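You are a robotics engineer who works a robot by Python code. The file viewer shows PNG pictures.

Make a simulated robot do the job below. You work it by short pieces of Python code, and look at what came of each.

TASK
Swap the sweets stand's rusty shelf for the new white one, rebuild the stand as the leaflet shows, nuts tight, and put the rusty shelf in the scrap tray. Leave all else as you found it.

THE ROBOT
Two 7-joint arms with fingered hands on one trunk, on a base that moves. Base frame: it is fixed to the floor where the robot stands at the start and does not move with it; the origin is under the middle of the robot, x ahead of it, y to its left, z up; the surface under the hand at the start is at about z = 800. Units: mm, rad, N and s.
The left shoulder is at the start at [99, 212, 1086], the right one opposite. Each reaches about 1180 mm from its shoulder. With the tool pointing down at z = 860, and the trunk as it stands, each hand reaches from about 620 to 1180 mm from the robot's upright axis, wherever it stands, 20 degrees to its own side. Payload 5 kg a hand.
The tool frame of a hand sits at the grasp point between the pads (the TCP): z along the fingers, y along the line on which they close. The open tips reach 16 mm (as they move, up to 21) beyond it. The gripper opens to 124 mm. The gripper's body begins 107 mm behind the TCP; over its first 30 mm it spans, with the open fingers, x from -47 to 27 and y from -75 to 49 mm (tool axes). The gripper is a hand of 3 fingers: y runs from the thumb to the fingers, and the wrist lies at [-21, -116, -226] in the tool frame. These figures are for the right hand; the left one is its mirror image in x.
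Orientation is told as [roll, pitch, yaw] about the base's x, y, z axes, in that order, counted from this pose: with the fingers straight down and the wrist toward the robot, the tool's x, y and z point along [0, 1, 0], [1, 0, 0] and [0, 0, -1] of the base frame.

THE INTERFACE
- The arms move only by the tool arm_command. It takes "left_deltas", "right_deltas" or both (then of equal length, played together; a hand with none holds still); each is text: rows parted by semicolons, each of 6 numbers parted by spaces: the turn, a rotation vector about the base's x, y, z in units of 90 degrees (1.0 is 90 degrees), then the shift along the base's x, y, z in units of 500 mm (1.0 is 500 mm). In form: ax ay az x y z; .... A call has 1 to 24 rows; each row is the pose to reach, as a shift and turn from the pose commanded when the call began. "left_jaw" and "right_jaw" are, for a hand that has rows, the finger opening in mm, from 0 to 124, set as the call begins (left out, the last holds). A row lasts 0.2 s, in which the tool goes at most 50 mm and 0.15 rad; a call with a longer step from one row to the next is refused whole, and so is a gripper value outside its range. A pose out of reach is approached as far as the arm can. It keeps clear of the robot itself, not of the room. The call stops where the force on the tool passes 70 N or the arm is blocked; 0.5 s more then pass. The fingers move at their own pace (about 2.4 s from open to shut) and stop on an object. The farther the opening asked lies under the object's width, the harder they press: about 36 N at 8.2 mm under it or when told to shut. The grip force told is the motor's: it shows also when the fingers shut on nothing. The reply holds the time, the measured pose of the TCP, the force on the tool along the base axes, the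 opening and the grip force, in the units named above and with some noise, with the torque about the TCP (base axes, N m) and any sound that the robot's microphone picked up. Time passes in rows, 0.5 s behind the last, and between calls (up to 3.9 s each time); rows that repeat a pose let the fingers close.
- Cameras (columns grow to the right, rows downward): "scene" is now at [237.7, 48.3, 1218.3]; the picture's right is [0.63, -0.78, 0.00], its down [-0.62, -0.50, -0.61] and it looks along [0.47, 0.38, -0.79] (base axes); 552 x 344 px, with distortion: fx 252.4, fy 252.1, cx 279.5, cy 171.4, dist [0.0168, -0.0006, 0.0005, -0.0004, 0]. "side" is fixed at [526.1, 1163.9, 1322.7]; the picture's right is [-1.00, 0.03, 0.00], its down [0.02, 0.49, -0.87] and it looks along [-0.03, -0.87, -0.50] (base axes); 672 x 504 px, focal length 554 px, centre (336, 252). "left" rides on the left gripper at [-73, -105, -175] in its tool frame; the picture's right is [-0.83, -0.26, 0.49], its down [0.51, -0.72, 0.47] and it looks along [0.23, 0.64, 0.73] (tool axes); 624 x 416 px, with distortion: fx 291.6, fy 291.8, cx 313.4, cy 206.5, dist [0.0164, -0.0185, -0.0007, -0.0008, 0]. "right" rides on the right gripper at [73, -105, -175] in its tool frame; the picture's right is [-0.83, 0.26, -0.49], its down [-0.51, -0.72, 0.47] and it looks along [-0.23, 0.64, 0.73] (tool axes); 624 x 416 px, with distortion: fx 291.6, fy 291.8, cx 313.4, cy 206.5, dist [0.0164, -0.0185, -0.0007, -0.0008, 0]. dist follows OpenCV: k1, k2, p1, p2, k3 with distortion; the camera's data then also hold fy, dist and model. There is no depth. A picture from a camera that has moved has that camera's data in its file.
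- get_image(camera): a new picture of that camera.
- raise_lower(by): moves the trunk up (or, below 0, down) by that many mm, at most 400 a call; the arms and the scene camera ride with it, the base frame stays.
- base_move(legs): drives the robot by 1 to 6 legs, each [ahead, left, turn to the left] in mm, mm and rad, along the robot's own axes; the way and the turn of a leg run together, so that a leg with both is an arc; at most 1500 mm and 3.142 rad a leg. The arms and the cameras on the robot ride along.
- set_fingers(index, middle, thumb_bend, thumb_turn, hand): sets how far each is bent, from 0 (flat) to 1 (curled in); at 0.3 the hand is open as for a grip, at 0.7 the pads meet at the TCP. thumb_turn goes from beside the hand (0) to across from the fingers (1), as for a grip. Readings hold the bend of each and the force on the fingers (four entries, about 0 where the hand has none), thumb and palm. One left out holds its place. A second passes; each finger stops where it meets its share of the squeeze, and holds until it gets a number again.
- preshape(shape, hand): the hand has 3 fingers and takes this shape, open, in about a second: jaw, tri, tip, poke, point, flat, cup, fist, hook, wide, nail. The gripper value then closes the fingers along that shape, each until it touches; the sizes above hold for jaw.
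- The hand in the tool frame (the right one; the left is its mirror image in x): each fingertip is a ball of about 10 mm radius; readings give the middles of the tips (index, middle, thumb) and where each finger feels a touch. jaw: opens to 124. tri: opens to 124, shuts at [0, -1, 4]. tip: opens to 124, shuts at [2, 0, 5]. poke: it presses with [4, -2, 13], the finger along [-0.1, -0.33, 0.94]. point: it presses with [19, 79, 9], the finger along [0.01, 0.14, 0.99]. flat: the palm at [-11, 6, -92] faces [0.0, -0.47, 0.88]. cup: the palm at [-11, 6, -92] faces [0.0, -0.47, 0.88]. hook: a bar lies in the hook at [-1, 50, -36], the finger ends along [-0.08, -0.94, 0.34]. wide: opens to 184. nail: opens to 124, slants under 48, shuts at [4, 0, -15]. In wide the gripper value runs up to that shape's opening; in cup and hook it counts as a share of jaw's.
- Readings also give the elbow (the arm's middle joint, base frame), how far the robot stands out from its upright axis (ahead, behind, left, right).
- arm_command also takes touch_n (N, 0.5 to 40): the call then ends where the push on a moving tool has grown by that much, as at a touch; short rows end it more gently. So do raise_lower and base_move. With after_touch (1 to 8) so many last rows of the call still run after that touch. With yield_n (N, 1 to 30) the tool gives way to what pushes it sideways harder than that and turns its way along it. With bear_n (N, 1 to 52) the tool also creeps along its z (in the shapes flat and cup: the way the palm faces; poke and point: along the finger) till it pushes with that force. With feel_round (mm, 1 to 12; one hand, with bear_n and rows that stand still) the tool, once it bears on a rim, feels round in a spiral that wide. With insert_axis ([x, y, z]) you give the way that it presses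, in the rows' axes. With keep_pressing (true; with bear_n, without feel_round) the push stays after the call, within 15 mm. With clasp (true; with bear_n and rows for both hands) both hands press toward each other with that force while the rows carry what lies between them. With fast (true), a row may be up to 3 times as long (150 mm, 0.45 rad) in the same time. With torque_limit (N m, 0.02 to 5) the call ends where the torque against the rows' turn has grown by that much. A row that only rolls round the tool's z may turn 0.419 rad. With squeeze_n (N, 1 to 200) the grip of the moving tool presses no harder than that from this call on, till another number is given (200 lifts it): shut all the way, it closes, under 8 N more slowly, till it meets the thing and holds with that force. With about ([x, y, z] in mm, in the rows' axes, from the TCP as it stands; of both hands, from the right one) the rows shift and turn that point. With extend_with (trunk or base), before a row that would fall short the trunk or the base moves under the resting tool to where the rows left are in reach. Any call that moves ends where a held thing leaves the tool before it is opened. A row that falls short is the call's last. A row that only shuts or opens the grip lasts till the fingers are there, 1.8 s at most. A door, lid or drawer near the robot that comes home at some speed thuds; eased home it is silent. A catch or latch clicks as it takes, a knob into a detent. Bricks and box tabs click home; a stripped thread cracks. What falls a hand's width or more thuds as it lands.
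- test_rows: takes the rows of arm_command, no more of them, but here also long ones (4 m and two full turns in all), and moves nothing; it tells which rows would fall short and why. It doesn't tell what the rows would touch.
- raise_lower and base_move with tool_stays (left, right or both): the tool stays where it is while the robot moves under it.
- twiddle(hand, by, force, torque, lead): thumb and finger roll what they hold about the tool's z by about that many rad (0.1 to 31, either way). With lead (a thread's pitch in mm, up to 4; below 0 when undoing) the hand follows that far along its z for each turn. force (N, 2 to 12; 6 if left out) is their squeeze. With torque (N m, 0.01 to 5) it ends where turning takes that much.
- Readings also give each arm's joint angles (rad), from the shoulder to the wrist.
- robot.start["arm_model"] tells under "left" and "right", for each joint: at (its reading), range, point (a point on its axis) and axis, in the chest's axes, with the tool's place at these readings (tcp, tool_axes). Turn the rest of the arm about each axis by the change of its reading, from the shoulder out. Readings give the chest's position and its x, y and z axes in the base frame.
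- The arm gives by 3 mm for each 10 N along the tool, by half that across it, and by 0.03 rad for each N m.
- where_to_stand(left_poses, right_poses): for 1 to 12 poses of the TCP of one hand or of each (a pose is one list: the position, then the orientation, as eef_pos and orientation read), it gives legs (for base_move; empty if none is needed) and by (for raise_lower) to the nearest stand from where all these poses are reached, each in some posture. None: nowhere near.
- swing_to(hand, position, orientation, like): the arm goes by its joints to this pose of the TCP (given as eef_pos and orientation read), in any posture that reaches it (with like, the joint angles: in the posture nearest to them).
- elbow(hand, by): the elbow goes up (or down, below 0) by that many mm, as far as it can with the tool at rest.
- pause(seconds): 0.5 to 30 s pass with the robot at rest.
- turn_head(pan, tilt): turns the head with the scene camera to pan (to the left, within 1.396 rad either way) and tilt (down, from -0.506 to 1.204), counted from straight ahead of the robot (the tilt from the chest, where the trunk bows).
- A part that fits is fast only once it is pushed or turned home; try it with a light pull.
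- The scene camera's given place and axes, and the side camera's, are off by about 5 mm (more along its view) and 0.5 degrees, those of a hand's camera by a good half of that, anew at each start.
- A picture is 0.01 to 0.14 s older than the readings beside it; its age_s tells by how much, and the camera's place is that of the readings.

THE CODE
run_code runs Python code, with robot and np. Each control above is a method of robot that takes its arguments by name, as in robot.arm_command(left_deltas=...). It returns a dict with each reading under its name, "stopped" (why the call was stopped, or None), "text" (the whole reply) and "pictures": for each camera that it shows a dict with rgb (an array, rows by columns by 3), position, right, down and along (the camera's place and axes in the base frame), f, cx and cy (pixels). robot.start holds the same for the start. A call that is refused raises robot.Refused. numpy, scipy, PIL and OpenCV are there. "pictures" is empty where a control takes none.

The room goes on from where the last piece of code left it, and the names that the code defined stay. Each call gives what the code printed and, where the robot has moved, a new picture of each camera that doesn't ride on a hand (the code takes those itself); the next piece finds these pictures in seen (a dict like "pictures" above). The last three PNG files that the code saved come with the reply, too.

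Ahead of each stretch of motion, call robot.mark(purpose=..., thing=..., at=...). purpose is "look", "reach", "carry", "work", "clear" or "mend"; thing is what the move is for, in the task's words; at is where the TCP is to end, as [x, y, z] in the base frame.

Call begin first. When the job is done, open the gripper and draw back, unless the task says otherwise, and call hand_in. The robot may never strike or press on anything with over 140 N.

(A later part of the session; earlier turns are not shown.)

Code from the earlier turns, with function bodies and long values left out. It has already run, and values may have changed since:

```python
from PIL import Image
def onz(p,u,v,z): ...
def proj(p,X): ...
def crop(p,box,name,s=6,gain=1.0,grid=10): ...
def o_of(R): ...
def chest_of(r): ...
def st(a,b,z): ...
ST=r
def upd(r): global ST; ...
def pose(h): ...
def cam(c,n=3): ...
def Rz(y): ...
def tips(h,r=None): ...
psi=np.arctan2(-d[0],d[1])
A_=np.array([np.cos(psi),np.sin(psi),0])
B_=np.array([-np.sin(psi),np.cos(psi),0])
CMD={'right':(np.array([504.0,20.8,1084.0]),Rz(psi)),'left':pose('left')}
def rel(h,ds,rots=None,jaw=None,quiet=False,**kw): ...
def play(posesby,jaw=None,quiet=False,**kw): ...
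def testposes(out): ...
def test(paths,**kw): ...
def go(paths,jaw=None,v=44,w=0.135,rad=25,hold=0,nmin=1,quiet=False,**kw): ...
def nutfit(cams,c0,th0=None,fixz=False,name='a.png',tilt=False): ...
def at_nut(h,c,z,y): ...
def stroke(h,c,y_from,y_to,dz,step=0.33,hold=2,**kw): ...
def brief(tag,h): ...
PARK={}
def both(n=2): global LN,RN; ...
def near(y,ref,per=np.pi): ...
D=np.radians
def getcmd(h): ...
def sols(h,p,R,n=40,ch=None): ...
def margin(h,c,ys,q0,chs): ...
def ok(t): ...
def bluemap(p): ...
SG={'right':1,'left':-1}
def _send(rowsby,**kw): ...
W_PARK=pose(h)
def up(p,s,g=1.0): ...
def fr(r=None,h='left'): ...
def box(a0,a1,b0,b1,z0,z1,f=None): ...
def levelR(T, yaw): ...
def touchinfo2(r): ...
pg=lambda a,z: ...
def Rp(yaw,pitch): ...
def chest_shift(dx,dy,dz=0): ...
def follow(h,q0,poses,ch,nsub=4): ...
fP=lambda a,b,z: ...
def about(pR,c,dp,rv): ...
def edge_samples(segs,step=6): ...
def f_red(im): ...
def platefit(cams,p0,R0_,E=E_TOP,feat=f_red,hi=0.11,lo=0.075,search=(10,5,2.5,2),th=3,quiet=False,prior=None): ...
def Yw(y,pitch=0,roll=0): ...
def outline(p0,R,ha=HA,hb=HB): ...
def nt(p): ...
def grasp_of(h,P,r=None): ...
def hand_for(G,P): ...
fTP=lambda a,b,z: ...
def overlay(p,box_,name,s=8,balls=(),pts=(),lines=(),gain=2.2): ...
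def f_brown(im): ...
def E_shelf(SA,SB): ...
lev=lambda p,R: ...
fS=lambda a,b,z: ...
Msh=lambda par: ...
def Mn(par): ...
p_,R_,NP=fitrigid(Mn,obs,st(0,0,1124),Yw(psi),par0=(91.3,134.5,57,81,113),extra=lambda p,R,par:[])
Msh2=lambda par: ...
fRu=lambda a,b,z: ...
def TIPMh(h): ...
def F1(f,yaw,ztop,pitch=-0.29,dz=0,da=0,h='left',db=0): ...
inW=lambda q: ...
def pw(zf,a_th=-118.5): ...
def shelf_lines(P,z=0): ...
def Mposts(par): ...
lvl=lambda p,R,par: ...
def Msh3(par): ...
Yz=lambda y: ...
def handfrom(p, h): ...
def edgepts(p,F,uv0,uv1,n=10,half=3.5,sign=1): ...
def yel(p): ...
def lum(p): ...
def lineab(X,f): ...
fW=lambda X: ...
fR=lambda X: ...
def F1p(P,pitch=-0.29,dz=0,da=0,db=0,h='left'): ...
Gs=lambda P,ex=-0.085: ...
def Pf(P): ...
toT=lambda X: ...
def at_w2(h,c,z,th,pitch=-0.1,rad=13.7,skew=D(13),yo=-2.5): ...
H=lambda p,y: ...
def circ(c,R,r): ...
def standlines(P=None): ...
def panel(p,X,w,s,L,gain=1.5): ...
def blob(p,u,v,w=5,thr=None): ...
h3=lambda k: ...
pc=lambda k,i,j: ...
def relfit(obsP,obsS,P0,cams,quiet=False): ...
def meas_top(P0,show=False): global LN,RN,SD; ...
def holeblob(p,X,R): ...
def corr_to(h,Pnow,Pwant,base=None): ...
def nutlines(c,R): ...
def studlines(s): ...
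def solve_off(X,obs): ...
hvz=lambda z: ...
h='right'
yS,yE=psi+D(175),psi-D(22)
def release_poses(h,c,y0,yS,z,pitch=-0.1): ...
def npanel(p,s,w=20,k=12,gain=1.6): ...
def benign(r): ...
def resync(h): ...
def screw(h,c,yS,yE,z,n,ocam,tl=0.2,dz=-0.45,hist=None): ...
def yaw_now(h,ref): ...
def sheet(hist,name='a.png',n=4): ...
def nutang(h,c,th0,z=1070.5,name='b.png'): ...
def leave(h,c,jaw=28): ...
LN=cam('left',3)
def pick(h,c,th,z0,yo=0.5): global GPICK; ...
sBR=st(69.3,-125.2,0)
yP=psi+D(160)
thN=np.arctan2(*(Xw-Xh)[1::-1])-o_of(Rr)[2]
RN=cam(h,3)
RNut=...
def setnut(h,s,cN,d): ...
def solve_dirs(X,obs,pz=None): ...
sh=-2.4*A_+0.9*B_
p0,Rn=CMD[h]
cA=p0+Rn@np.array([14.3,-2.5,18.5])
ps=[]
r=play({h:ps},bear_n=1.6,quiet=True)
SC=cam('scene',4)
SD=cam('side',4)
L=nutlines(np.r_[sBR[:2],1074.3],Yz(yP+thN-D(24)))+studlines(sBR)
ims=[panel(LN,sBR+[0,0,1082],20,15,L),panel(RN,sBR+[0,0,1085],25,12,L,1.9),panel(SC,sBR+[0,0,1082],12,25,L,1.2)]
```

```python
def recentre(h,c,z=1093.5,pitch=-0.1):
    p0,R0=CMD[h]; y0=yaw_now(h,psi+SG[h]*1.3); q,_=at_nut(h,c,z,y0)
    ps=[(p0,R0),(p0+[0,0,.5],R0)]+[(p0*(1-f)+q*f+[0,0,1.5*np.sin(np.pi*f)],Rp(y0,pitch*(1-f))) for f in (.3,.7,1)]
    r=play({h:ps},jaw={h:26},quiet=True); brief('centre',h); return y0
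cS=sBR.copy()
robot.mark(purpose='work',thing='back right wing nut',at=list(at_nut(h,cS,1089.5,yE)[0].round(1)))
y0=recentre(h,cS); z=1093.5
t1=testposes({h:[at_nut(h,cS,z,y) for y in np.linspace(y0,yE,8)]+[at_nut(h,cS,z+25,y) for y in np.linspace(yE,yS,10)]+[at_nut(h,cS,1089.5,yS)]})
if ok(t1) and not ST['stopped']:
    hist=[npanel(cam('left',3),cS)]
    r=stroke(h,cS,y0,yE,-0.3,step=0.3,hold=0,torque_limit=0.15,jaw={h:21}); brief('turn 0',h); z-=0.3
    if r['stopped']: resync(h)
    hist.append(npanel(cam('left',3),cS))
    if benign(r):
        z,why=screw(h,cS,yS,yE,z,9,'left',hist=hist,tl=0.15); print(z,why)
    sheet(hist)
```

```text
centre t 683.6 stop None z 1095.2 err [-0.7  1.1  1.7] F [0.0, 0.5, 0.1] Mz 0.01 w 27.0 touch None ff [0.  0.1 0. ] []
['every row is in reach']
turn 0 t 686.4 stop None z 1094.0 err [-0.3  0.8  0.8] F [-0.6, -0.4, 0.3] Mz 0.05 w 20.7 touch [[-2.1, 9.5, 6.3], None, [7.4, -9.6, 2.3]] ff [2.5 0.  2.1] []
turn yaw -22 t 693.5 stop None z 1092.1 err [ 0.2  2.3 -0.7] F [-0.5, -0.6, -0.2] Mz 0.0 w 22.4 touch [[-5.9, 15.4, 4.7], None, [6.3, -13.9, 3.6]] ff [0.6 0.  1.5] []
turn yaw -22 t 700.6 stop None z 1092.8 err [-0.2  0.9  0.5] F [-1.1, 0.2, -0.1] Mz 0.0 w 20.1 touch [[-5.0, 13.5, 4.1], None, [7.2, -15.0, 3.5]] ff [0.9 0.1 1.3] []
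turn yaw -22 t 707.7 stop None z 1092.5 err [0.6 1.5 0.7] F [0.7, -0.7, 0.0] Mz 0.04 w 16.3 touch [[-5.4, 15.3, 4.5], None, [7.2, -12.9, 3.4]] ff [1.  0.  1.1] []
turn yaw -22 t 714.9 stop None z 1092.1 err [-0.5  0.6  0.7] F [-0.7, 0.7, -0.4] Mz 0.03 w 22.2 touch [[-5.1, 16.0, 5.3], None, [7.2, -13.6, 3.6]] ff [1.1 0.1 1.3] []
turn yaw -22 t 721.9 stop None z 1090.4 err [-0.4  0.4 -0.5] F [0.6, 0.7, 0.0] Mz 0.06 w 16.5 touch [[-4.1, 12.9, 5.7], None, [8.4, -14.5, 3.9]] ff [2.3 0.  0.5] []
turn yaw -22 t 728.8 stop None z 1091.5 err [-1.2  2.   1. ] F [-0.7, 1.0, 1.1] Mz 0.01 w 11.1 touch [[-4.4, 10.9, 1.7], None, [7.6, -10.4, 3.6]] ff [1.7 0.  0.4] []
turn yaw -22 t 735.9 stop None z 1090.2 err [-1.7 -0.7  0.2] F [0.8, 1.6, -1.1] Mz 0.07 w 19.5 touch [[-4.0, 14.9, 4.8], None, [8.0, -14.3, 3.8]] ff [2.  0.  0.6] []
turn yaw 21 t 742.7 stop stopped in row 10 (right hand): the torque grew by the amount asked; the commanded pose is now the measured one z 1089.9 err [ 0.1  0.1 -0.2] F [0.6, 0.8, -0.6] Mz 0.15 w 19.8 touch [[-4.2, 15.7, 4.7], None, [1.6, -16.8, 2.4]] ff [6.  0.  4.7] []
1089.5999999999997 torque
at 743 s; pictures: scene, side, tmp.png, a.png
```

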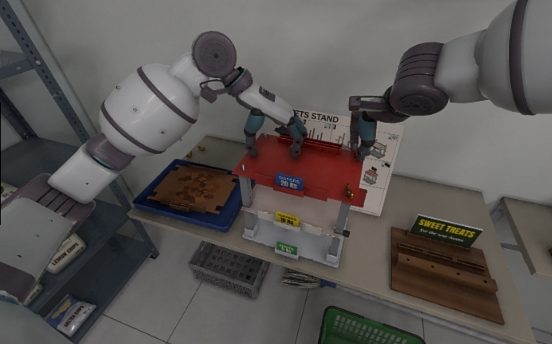

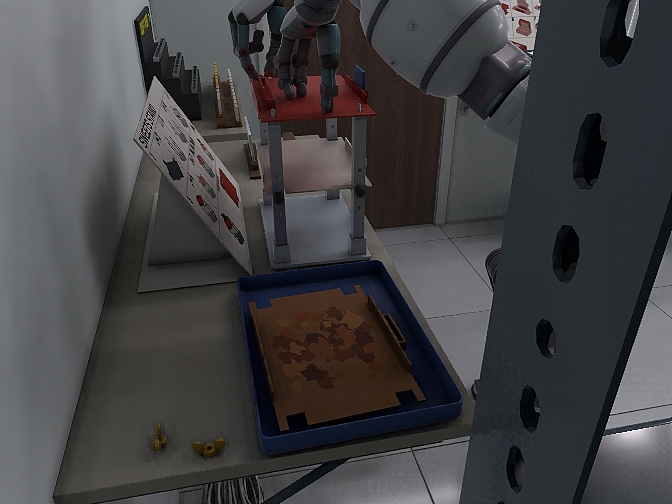

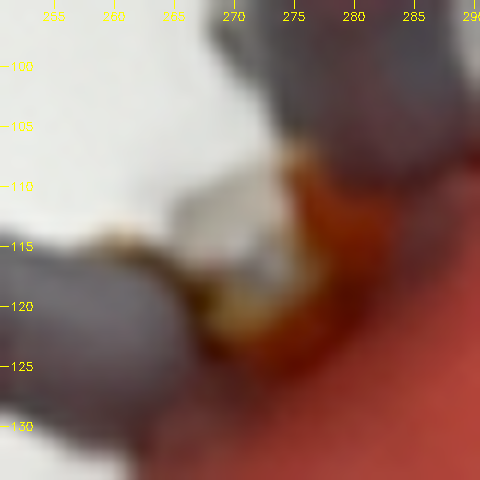

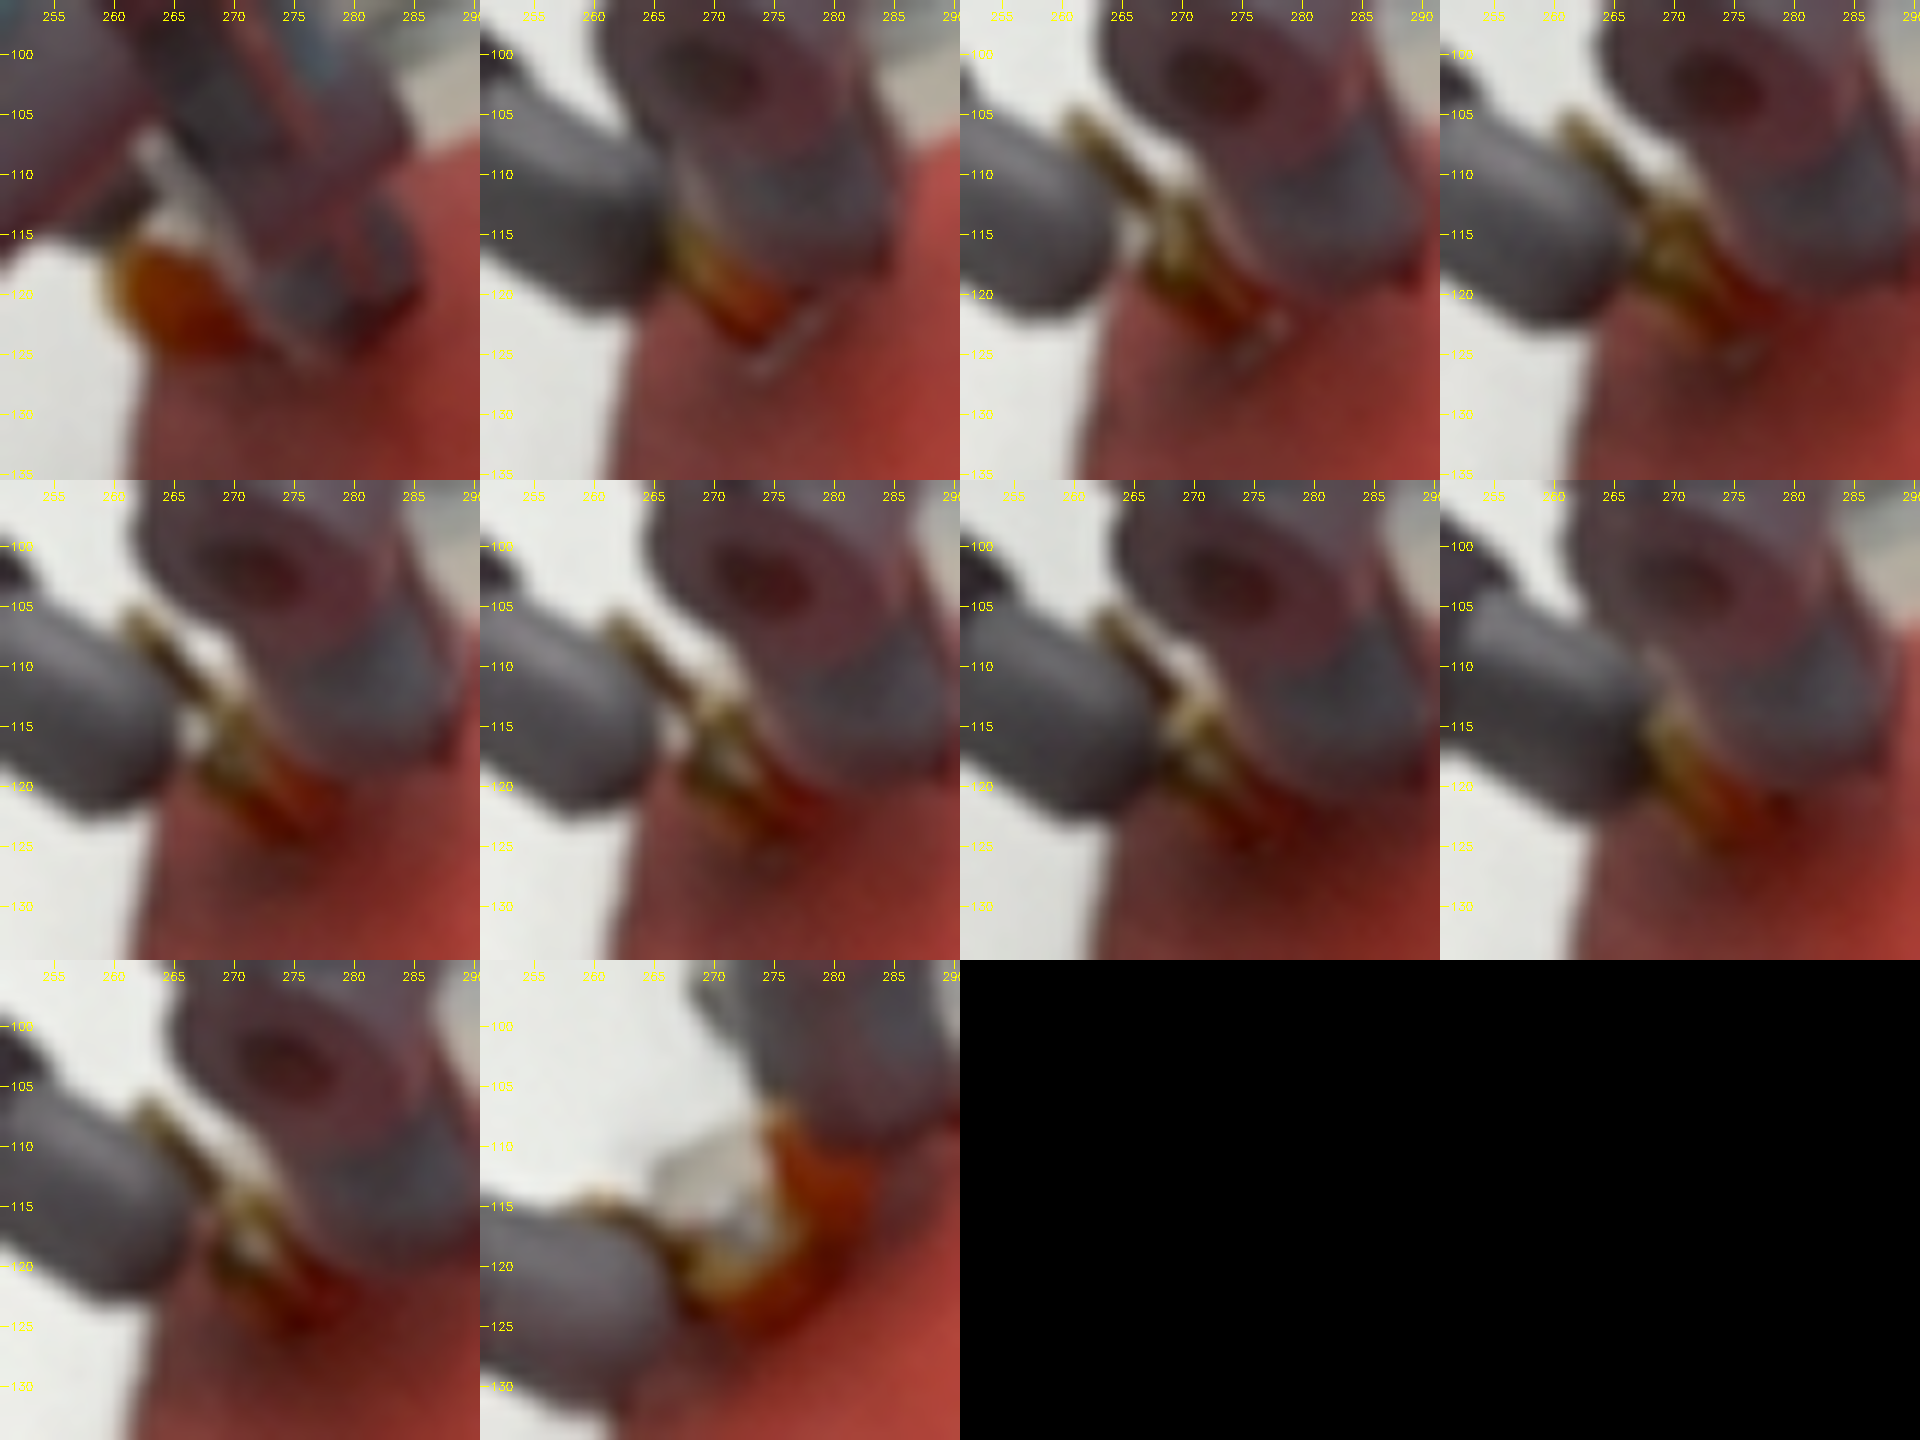

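```python
def nip(h,c,target=0.36):
    y=yaw_now(h,psi+SG[h]*1.3); th=nutang(h,c,y-D(30)); print('hand',np.degrees(y-psi),'nut',np.degrees(th-psi))
    m0=ST[h+'_moment'][2]
    r=stroke(h,c,y,y-0.6,1089.3-CMD[h][0][2],step=0.07,hold=2,torque_limit=round(max(target-m0,0.08),2),jaw={h:13}); brief('tight',h)
    if r['stopped']: resync(h)
    y=near(o_of(pose(h)[1])[2],y,2*np.pi); th=nutang(h,c,th-0.2); print('hand',np.degrees(y-psi),'nut',np.degrees(th-psi),r[h+'_fingertips'],touchinfo2(r))
    return r
r=nip(h,cS)
LN=cam('left',3); Image.fromarray(npanel(LN,cS,25,12)).save('a.png')
```

```text
nut [ 630.7   44.4 1070.5] ab [  72.  -123.1 1070.5] wing deg rel stand 172.4 score -0.8 
hand 21.348396905828984 nut -7.610609627463542
tight t 744.8 stop stopped in row 5 (right hand): the torque grew by the amount asked; the commanded pose is now the measured one z 1089.3 err [ 0.1  0.5 -0.1] F [0.4, 3.3, -0.3] Mz 0.25 w 15.8 touch [[-2.4, 13.6, 4.5], None, [-0.5, -13.8, 0.1]] ff [13.   0.1  9.8] []
nut [ 626.2   45.1 1070.5] ab [  67.7 -121.8 1070.5] wing deg rel stand 153.0 score 0.14 
hand 7.998480279280774 nut -26.963446540780453 [[3.4, 14.1, 4.2], [-11.9, -2.6, -71.7], [-6.1, -13.9, 2.1]] ["right joints allow a turn about the tool's z of: [2.443, -3.665]", 'stopped in row 5 (right hand): the torque grew by the amount asked; the commanded pose is now the measured one']
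at 745 s; pictures: scene, side, b.png, tmp.png, a.png
```

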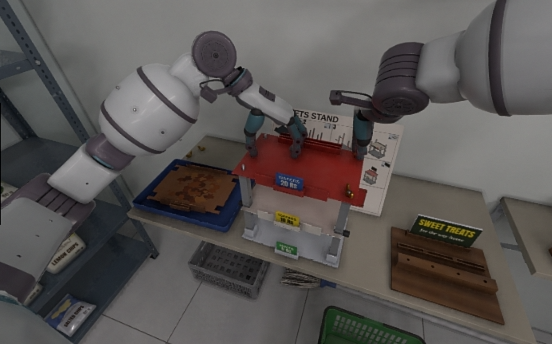

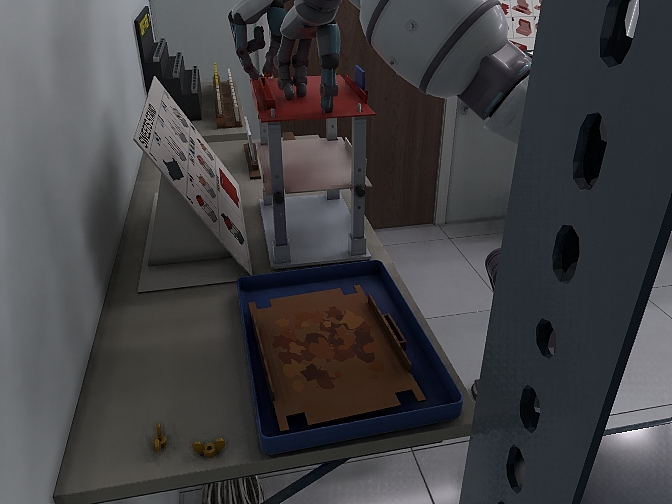

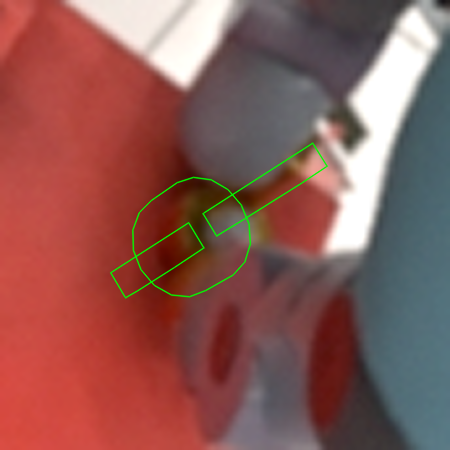

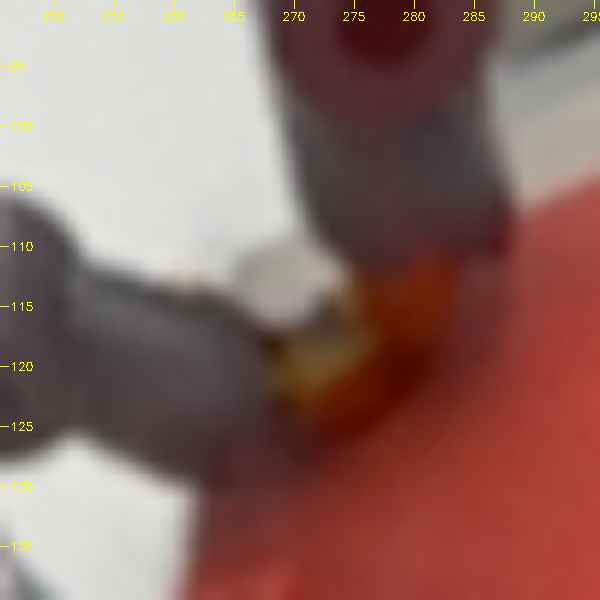

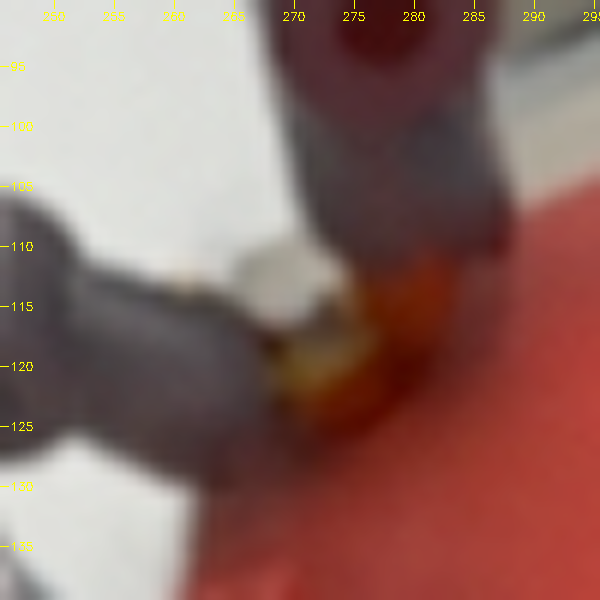

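```python
y=yaw_now(h,psi)
r=stroke(h,cS,y,y-0.25,0,step=0.06,hold=2,torque_limit=0.11); brief('tight',h)
if r['stopped']: resync(h)
print(np.degrees(yaw_now(h,psi)-psi),r[h+'_fingertips'],touchinfo2(r))
SD=cam('side',5); SC=cam('scene',5)
cA_,thA=nutfit([SD],PARK['FL'][0],PARK['FL'][1],fixz=True,name='a.png'); cB_,thB=nutfit([SD],PARK['BL'][0],PARK['BL'][1],fixz=True,name='b.png')
print(np.degrees([thA,thB]),W_PARK[0],o_of(W_PARK[1]))
Image.fromarray(up(SC,2.5,1.5)).save('c.png')
print(ST['chest position'],ST['chest axes'],ST['trunk travel left (down, up)'])
```

```text
tight t 745.9 stop stopped in row 3 (right hand): the torque grew by the amount asked; the commanded pose is now the measured one z 1089.2 err [ 0.   0.6 -0. ] F [0.3, 4.2, 0.0] Mz 0.24 w 15.6 touch [[-2.6, 12.3, 4.7], None, [-1.5, -14.5, -0.2]] ff [14.6  0.1 10.2] []
5.133691303626668 [[3.4, 14.1, 4.2], [-11.9, -2.6, -71.7], [-7.1, -13.7, 1.4]] ["right joints allow a turn about the tool's z of: [2.443, -3.84]", 'stopped in row 3 (right hand): the torque grew by the amount asked; the commanded pose is now the measured one']
nut [653.9 718.  800. ] ab [195.2 539.5 800. ] wing deg rel stand 177.9 score -4.97 
nut [714.8 703.4 800. ] ab [253.3 516.1 800. ] wing deg rel stand 93.9 score -2.55 
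[  6.46488856 102.47658673] [716.1 714.4 819.7] [ 0.005 -0.101  0.298]
[-55.9, -69.1, 1305.4] [[0.9309, 0.0443, -0.3626], [-0.0474, 0.9989, 0.0002], [0.3622, 0.017, 0.9319]] [-488.0, 76.0]
at 746 s; pictures: scene, side, a.png, b.png, c.png
```

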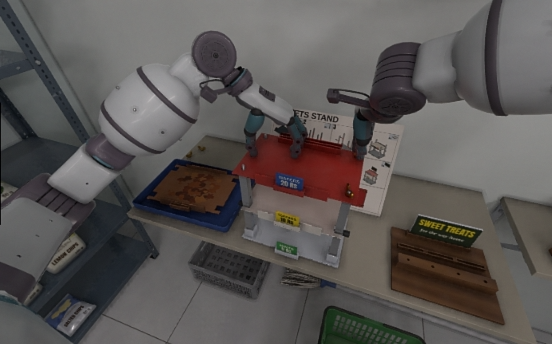

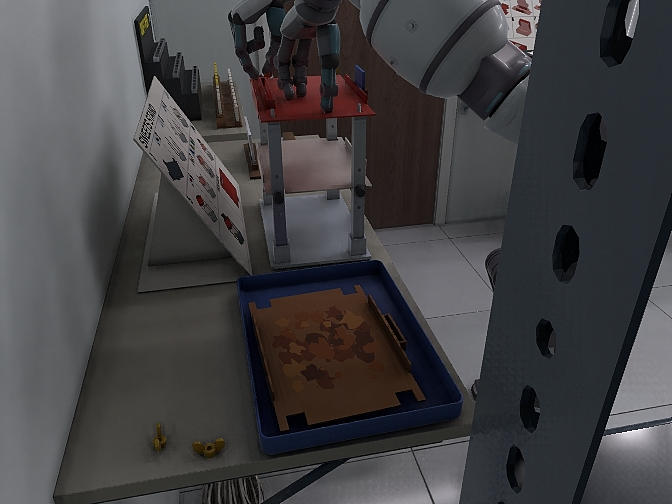

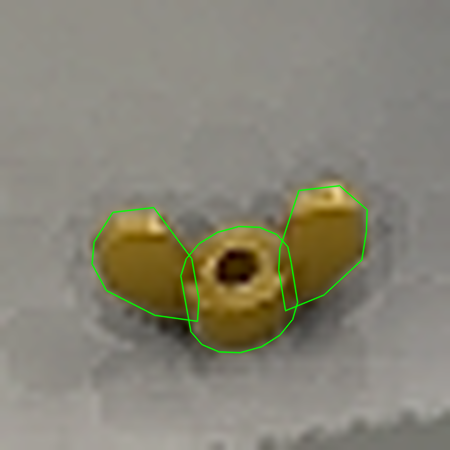

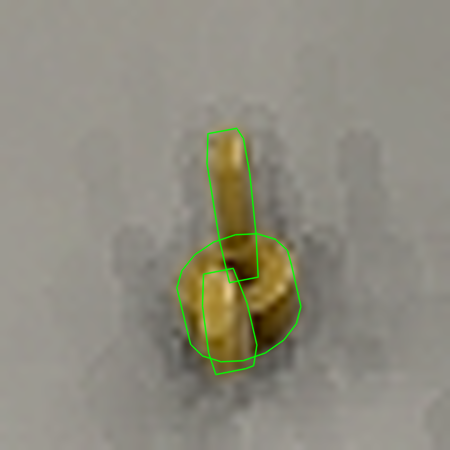

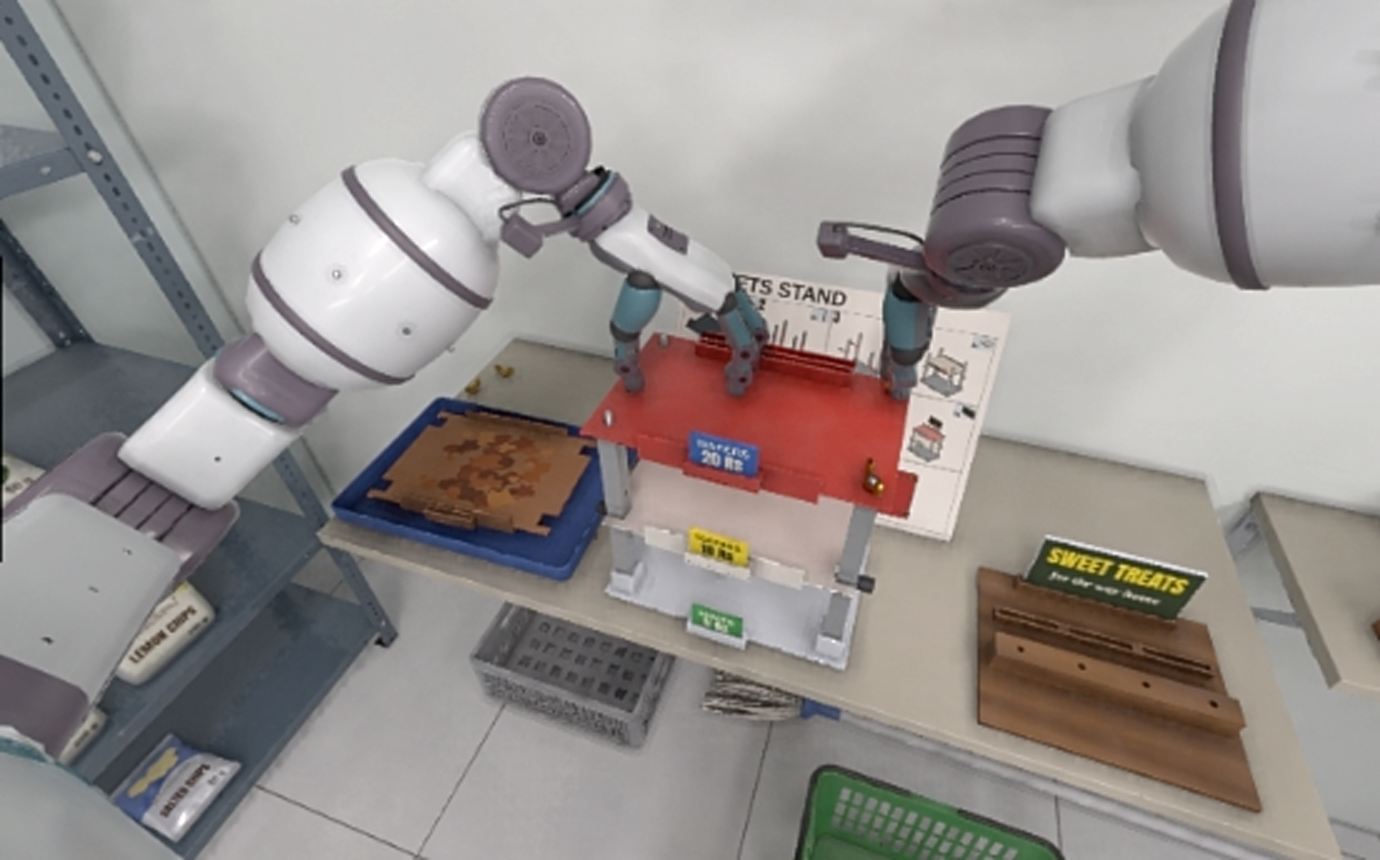

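```python
for u,v,z_ in ((386,642,0),(180,858,130),(358,602,130)): print(onz(SC,u/2.5,v/2.5,z_).round())
ch=chest_of(ST)
cA_=np.array([654.5,714.,800]); cB_=np.array([715.3,699.,800])
for nm,c,th in (('B',cB_,D(100)),('A',cA_,D(8)),('A',cA_,D(35)),('A',cA_,D(188)),('A',cA_,D(165))):
  for pt in (-0.1,-0.2):
    p,R=at_w2('left',c,819.2,th,pitch=pt,yo=0)
    S=sols('left',p,R,30,ch); S=[s for s in S if abs(s[1][4])<2.4]
    print(nm,round(np.degrees(th)),pt,'yaw',round(np.degrees(o_of(R)[2])),'wrist',(p+R@np.array([21,-116,-226])).round(),[(round(s[0],2),s[1].round(1).tolist(),s[2].round().tolist()) for s in S[:1]])
```

```text
[ 454. 1059.    0.]
[-42. 947. 130.]
[ 464. 1107.  130.]
B 100 -0.1 yaw 23 wrist [ 577.  680. 1032.] [(np.float64(0.83), [1.2, 1.0, -0.9, 0.9, 1.1, -0.6, 0.2], [169.0, 536.0, 1128.0])]
B 100 -0.2 yaw 23 wrist [ 558.  672. 1018.] [(np.float64(0.91), [1.5, 1.1, -1.5, 0.9, 1.1, -0.4, 0.5], [163.0, 559.0, 1182.0])]
A 8 -0.1 yaw -69 wrist [ 640.  853. 1032.] []
A 8 -0.2 yaw -69 wrist [ 633.  872. 1018.] []
A 35 -0.1 yaw -42 wrist [ 579.  831. 1032.] []
A 35 -0.2 yaw -42 wrist [ 563.  845. 1018.] []
A 188 -0.1 yaw 111 wrist [ 669.  575. 1032.] [(np.float64(0.61), [1.7, 0.8, -1.9, 0.8, -2.0, 1.4, -1.1], [275.0, 489.0, 1216.0])]
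A 188 -0.2 yaw 111 wrist [ 676.  556. 1018.] [(np.float64(0.62), [1.3, 0.2, 0.7, 0.8, -1.2, -1.4, 1.3], [323.0, 288.0, 1030.0])]
A 165 -0.1 yaw 88 wrist [ 613.  580. 1032.] [(np.float64(0.77), [1.7, 1.0, -1.7, 1.0, 0.8, -1.2, 1.8], [210.0, 539.0, 1210.0])]
A 165 -0.2 yaw 88 wrist [ 613.  560. 1018.] [(np.float64(0.62), [1.1, 0.2, 0.6, 1.1, -0.9, -1.2, 0.9], [270.0, 283.0, 967.0])]
at 746 s; pictures: none, as the robot has not moved
```

```python
resync('left'); pl,Rl=pose('left'); CMD['left']=(CMD['left'][0],CMD['left'][1]); print(CMD['left'][0],pl)
lv=leave('right',cS)
robot.mark(purpose='clear',thing='back right wing nut',at=list(lv[-1][0].round(1)))
r=play({'right':lv,'left':[(pl+[0,0,z],CMD['left'][1]) for z in (2,10,25,42)]},jaw={'right':27,'left':88},quiet=True); brief('off','right'); brief('off','left')
if r['stopped']: resync('left'); resync('right')
LN=cam('left',3); Image.fromarray(npanel(LN,cS,25,14)).save('a.png')
r=upd(robot.preshape(shape='tip',hand='left')); r=upd(robot.preshape(shape='jaw',hand='right'))
thB=D(100); pn,Rn=at_w2('left',cB_,819.2,thB,yo=0)
RRp=Rz(psi+1.2)
P={'left':[(st(5,220,1130),Rp(psi-.8,-.03)),(pn+[-30,-70,140],Rn),(pn+[0,0,60],Rn),(pn+[0,0,30],Rn)],'right':[(st(45,-105,1128),Rz(psi+.7)),(st(0,-72,1122),RRp),(st(0,-72,1095),RRp)]}
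if ok(test(P)):
    robot.mark(purpose='reach',thing='third wing nut',at=list(pn.round(1)))
    r=go(P,hold=2,jaw={'left':30,'right':80}); both(4); SD=cam('side',3)
    overlay(LN,(250,200,420,370),'b.png',6,tips('left')); Image.fromarray(up(RN,2,1.3)).save('c.png')
```

```text
[ 529.76268439  227.21067064 1076.68703443] [ 529.9  226.7 1084.8]
off t 747.1 stop None z 1115.6 err [ 0.3  0.8 -2.4] F [1.2, -0.5, -0.2] Mz 0.01 w 27.9 touch None ff [0.  0.1 0.1] []
off t 747.1 stop None z 1129.9 err [0.4 0.2 3.1] F [-0.3, -0.3, 0.2] Mz -0.01 w 88.0 touch None ff [0.1 0.  0.1] []
['every row is in reach']
t 753.7 stopped: None
left pos [711.5, 712.5, 849.1] ori [-0.004, -0.092, 0.403] err [-0.6 -1.8 -0.1] [-0.007  0.006  0.001] F [0.5, 0.9, -0.1] M [0.0, -0.05, 0.0] w 31.4 gf 0.1 q [1.054, 0.822, -0.246, 0.918, 0.756, -0.89, 0.047]
right pos [552.3, 82.3, 1094.1] ori [-0.002, 0.004, 1.339] err [ 0.4 -1.9 -0.9] [-0.004 -0.001 -0.01 ] F [0.0, 0.8, -0.2] M [0.01, 0.01, -0.01] w 79.1 gf 0.1 q [2.278, 0.454, -1.944, 1.819, 1.831, -0.648, -0.026]
at 754 s; pictures: scene, side, a.png, b.png, c.png
```

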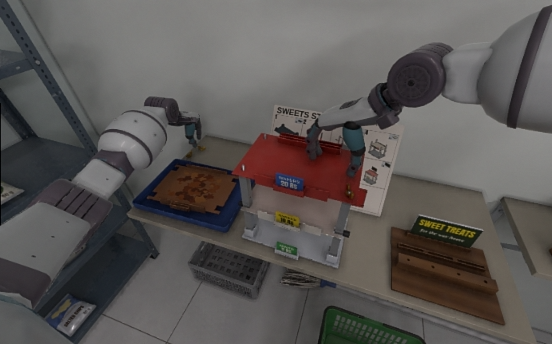

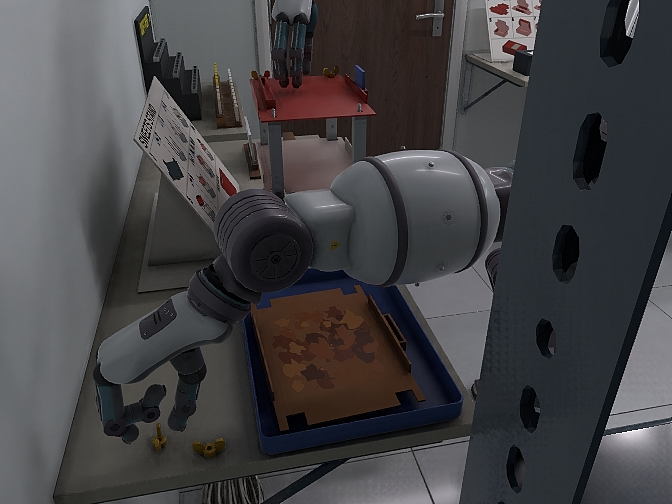

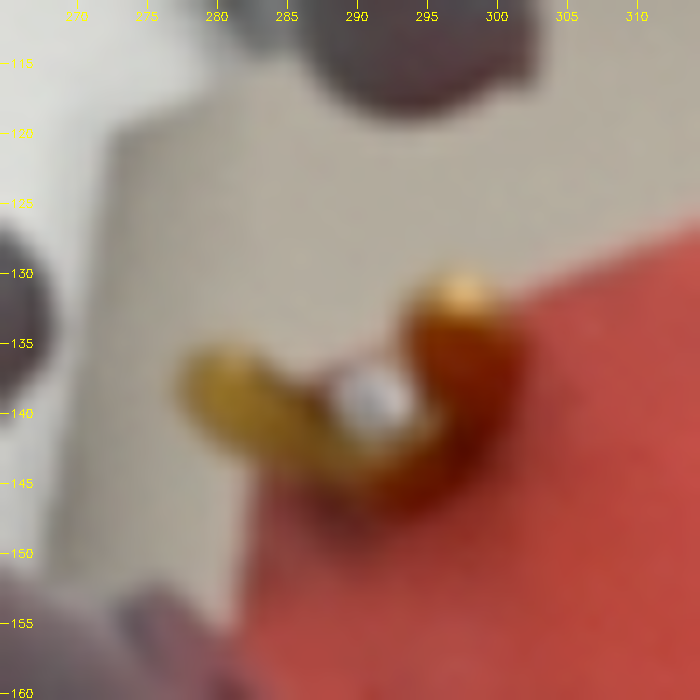

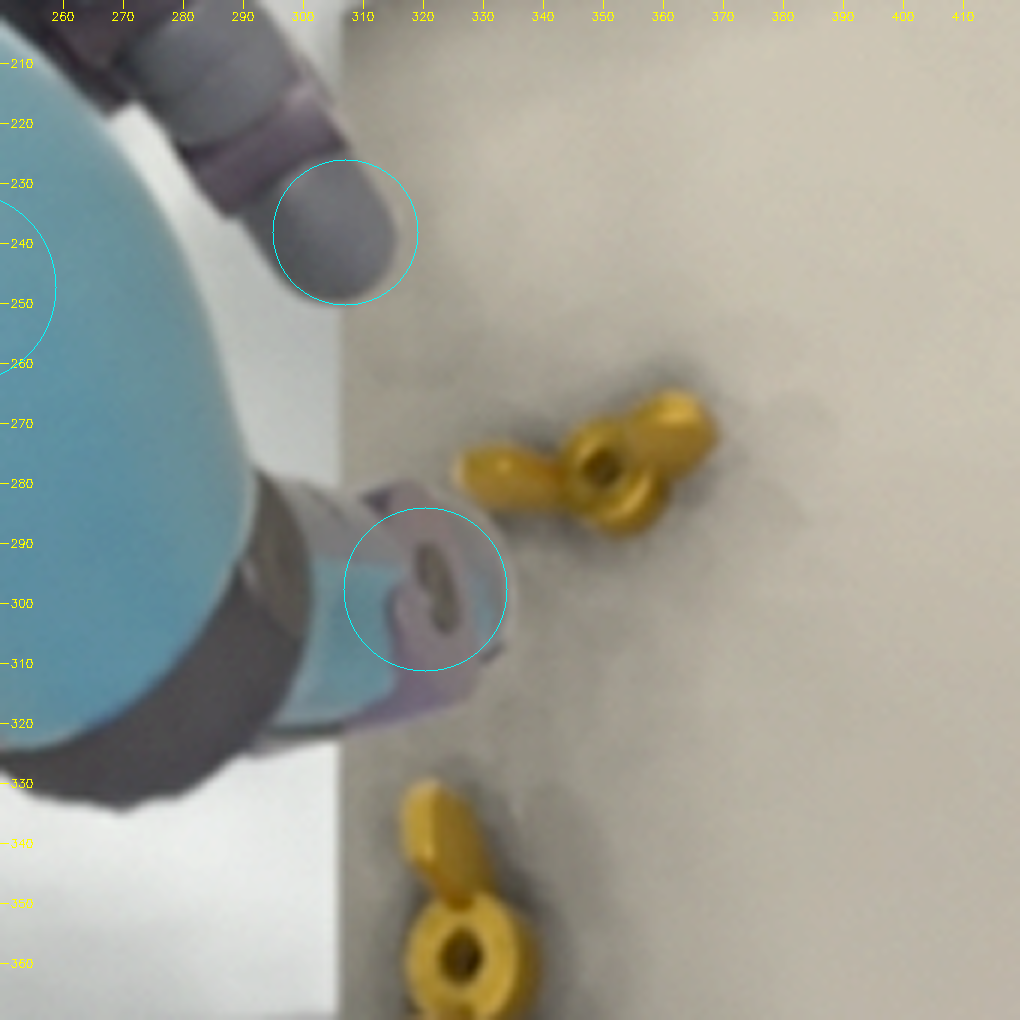

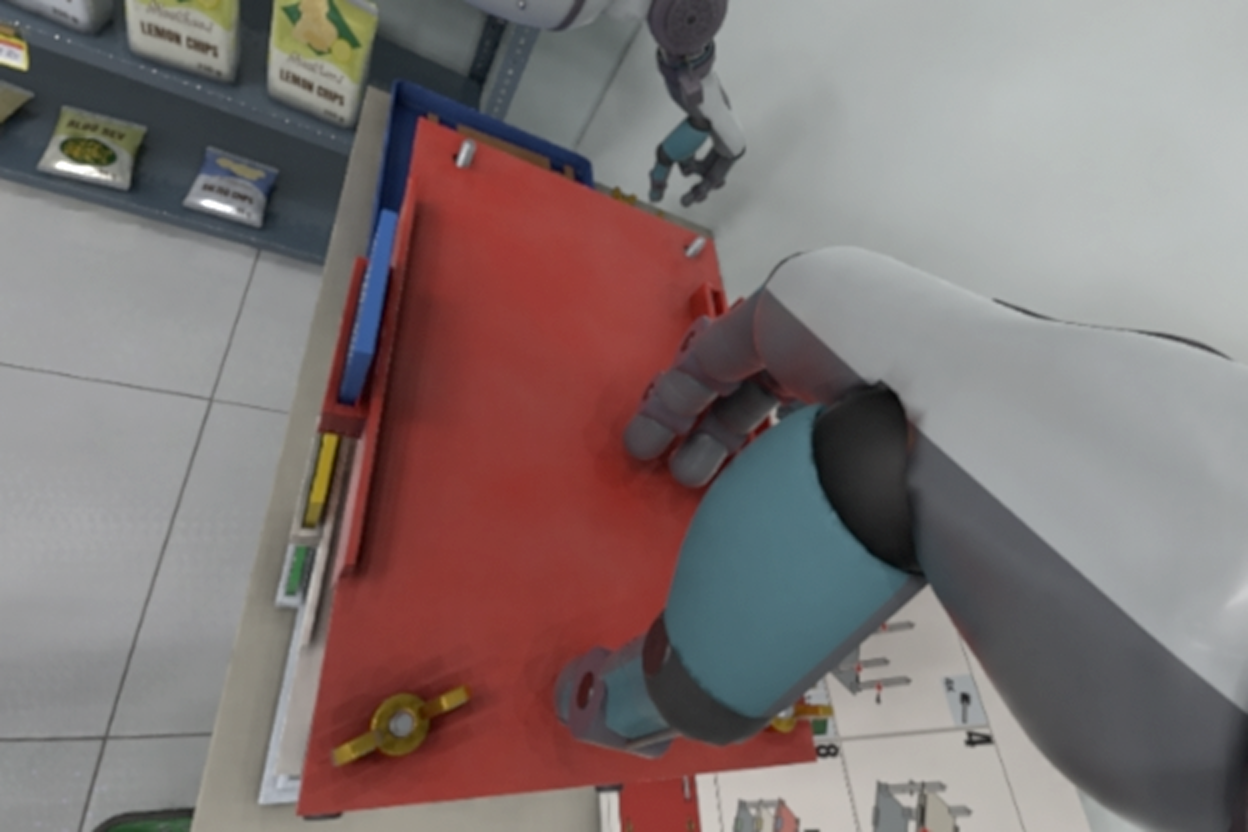

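```python
h='left'
cB_,thB=nutfit([LN],cB_,thB,fixz=True,name='a.png'); cA_,thA=nutfit([LN],cA_,D(8),fixz=True,name='b.png'); print(np.degrees([thB,thA]))
def pick(h,c,th,z0,yo=-0.5,zg=18.4,rad=13.0,skew=D(13)):
    pn,Rn=at_w2(h,c,z0+zg,th,yo=yo,rad=rad,skew=skew); p0,R0=CMD[h]; dz=p0[2]-pn[2]
    r=play({h:[(pn+[0,0,z],Rn) for z in (dz-3,18,11,6,2.5,0.5,0)]},jaw={h:14},touch_n=4,quiet=True); brief('down',h)
    if r['stopped']: resync(h); return False
    r=rel(h,[np.zeros(3)]*2,jaw=0,squeeze_n=12,quiet=True); fr(h=h)
    if r['stopped']: resync(h); r=rel(h,[np.zeros(3)]*2,jaw=0,quiet=True); fr(h=h)
    global NP,PP; NP=cam(h,4); PP=pose(h); overlay(NP,(270,220,390,340),'c.png',7,tips(h))
    return bool(r.get(h+'_touch'))
okk=pick(h,cB_,thB,800)
```

```text
nut [716.4 698.9 800. ] ab [254.1 511.3 800. ] wing deg rel stand 91.0 score -3.96 
nut [655.6 713.1 800. ] ab [196.1 534.5 800. ] wing deg rel stand 179.6 score -5.96 
[99.58419108  8.11113154]
down t 756.0 stop stopped in row 7 (left hand): the held thing left the tool; the commanded pose is now the measured one z 819.5 err [-0.1  0.1 -0.1] F [-0.6, 0.7, -0.2] Mz 0.01 w 13.1 touch None ff [0. 0. 0.] []
at 756 s; pictures: scene, side, a.png, b.png
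```

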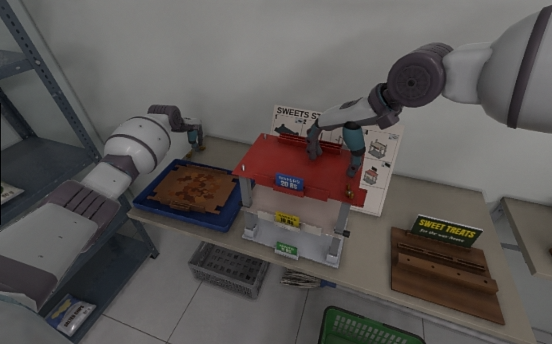

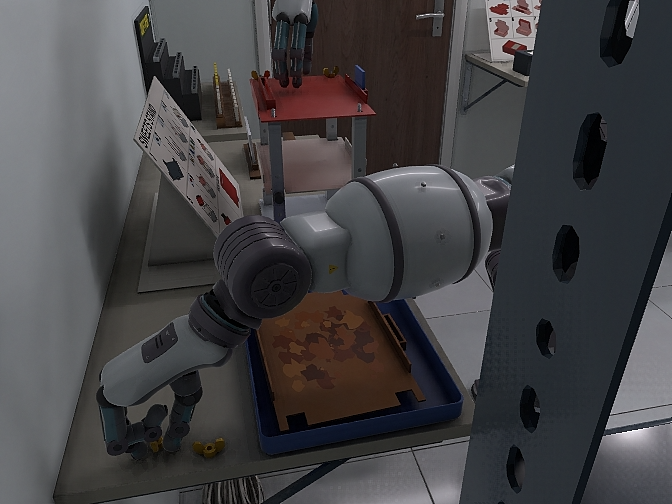

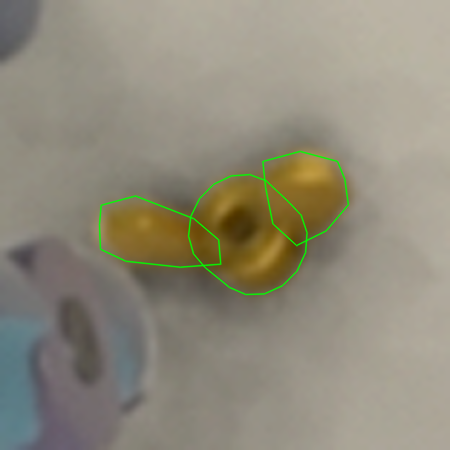

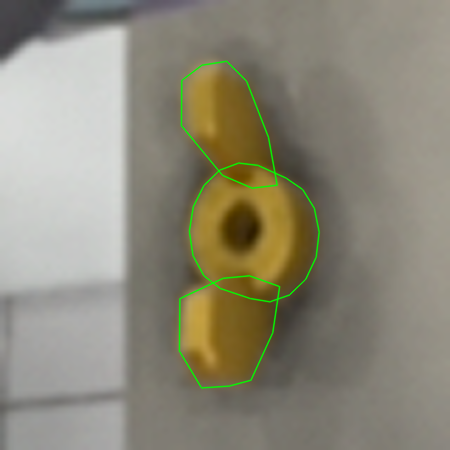

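```python
LN=cam('left',4); SD=cam('side',3); overlay(LN,(270,220,400,390),'a.png',6,tips('left'),lines=nutlines(cB_,Yz(thB))+nutlines(cA_,Yz(thA))); crop(SD,(90,380,240,480),'b.png',7,1.7); fr(h='left')
```

```text
t 756.0 tip pos [715.3, 713.7, 819.5] bend [0.64, 0.93, 0.66, 1.0] tips [[-1.8, 16.8, 5.5], [13.4, -3.2, -57.5], [0.4, -18.2, 4.5]] ff [0.0, 0.0, 0.0, 0.0, 0.0, 0.0] w 13.1 gf 0.0 F [-0.6, 0.7, -0.2] M [0.01, 0.02, 0.01] stopped stopped in row 7 (left hand): the held thing left the tool; the commanded pose is now the measured one
at 756 s; pictures: a.png, b.png
```

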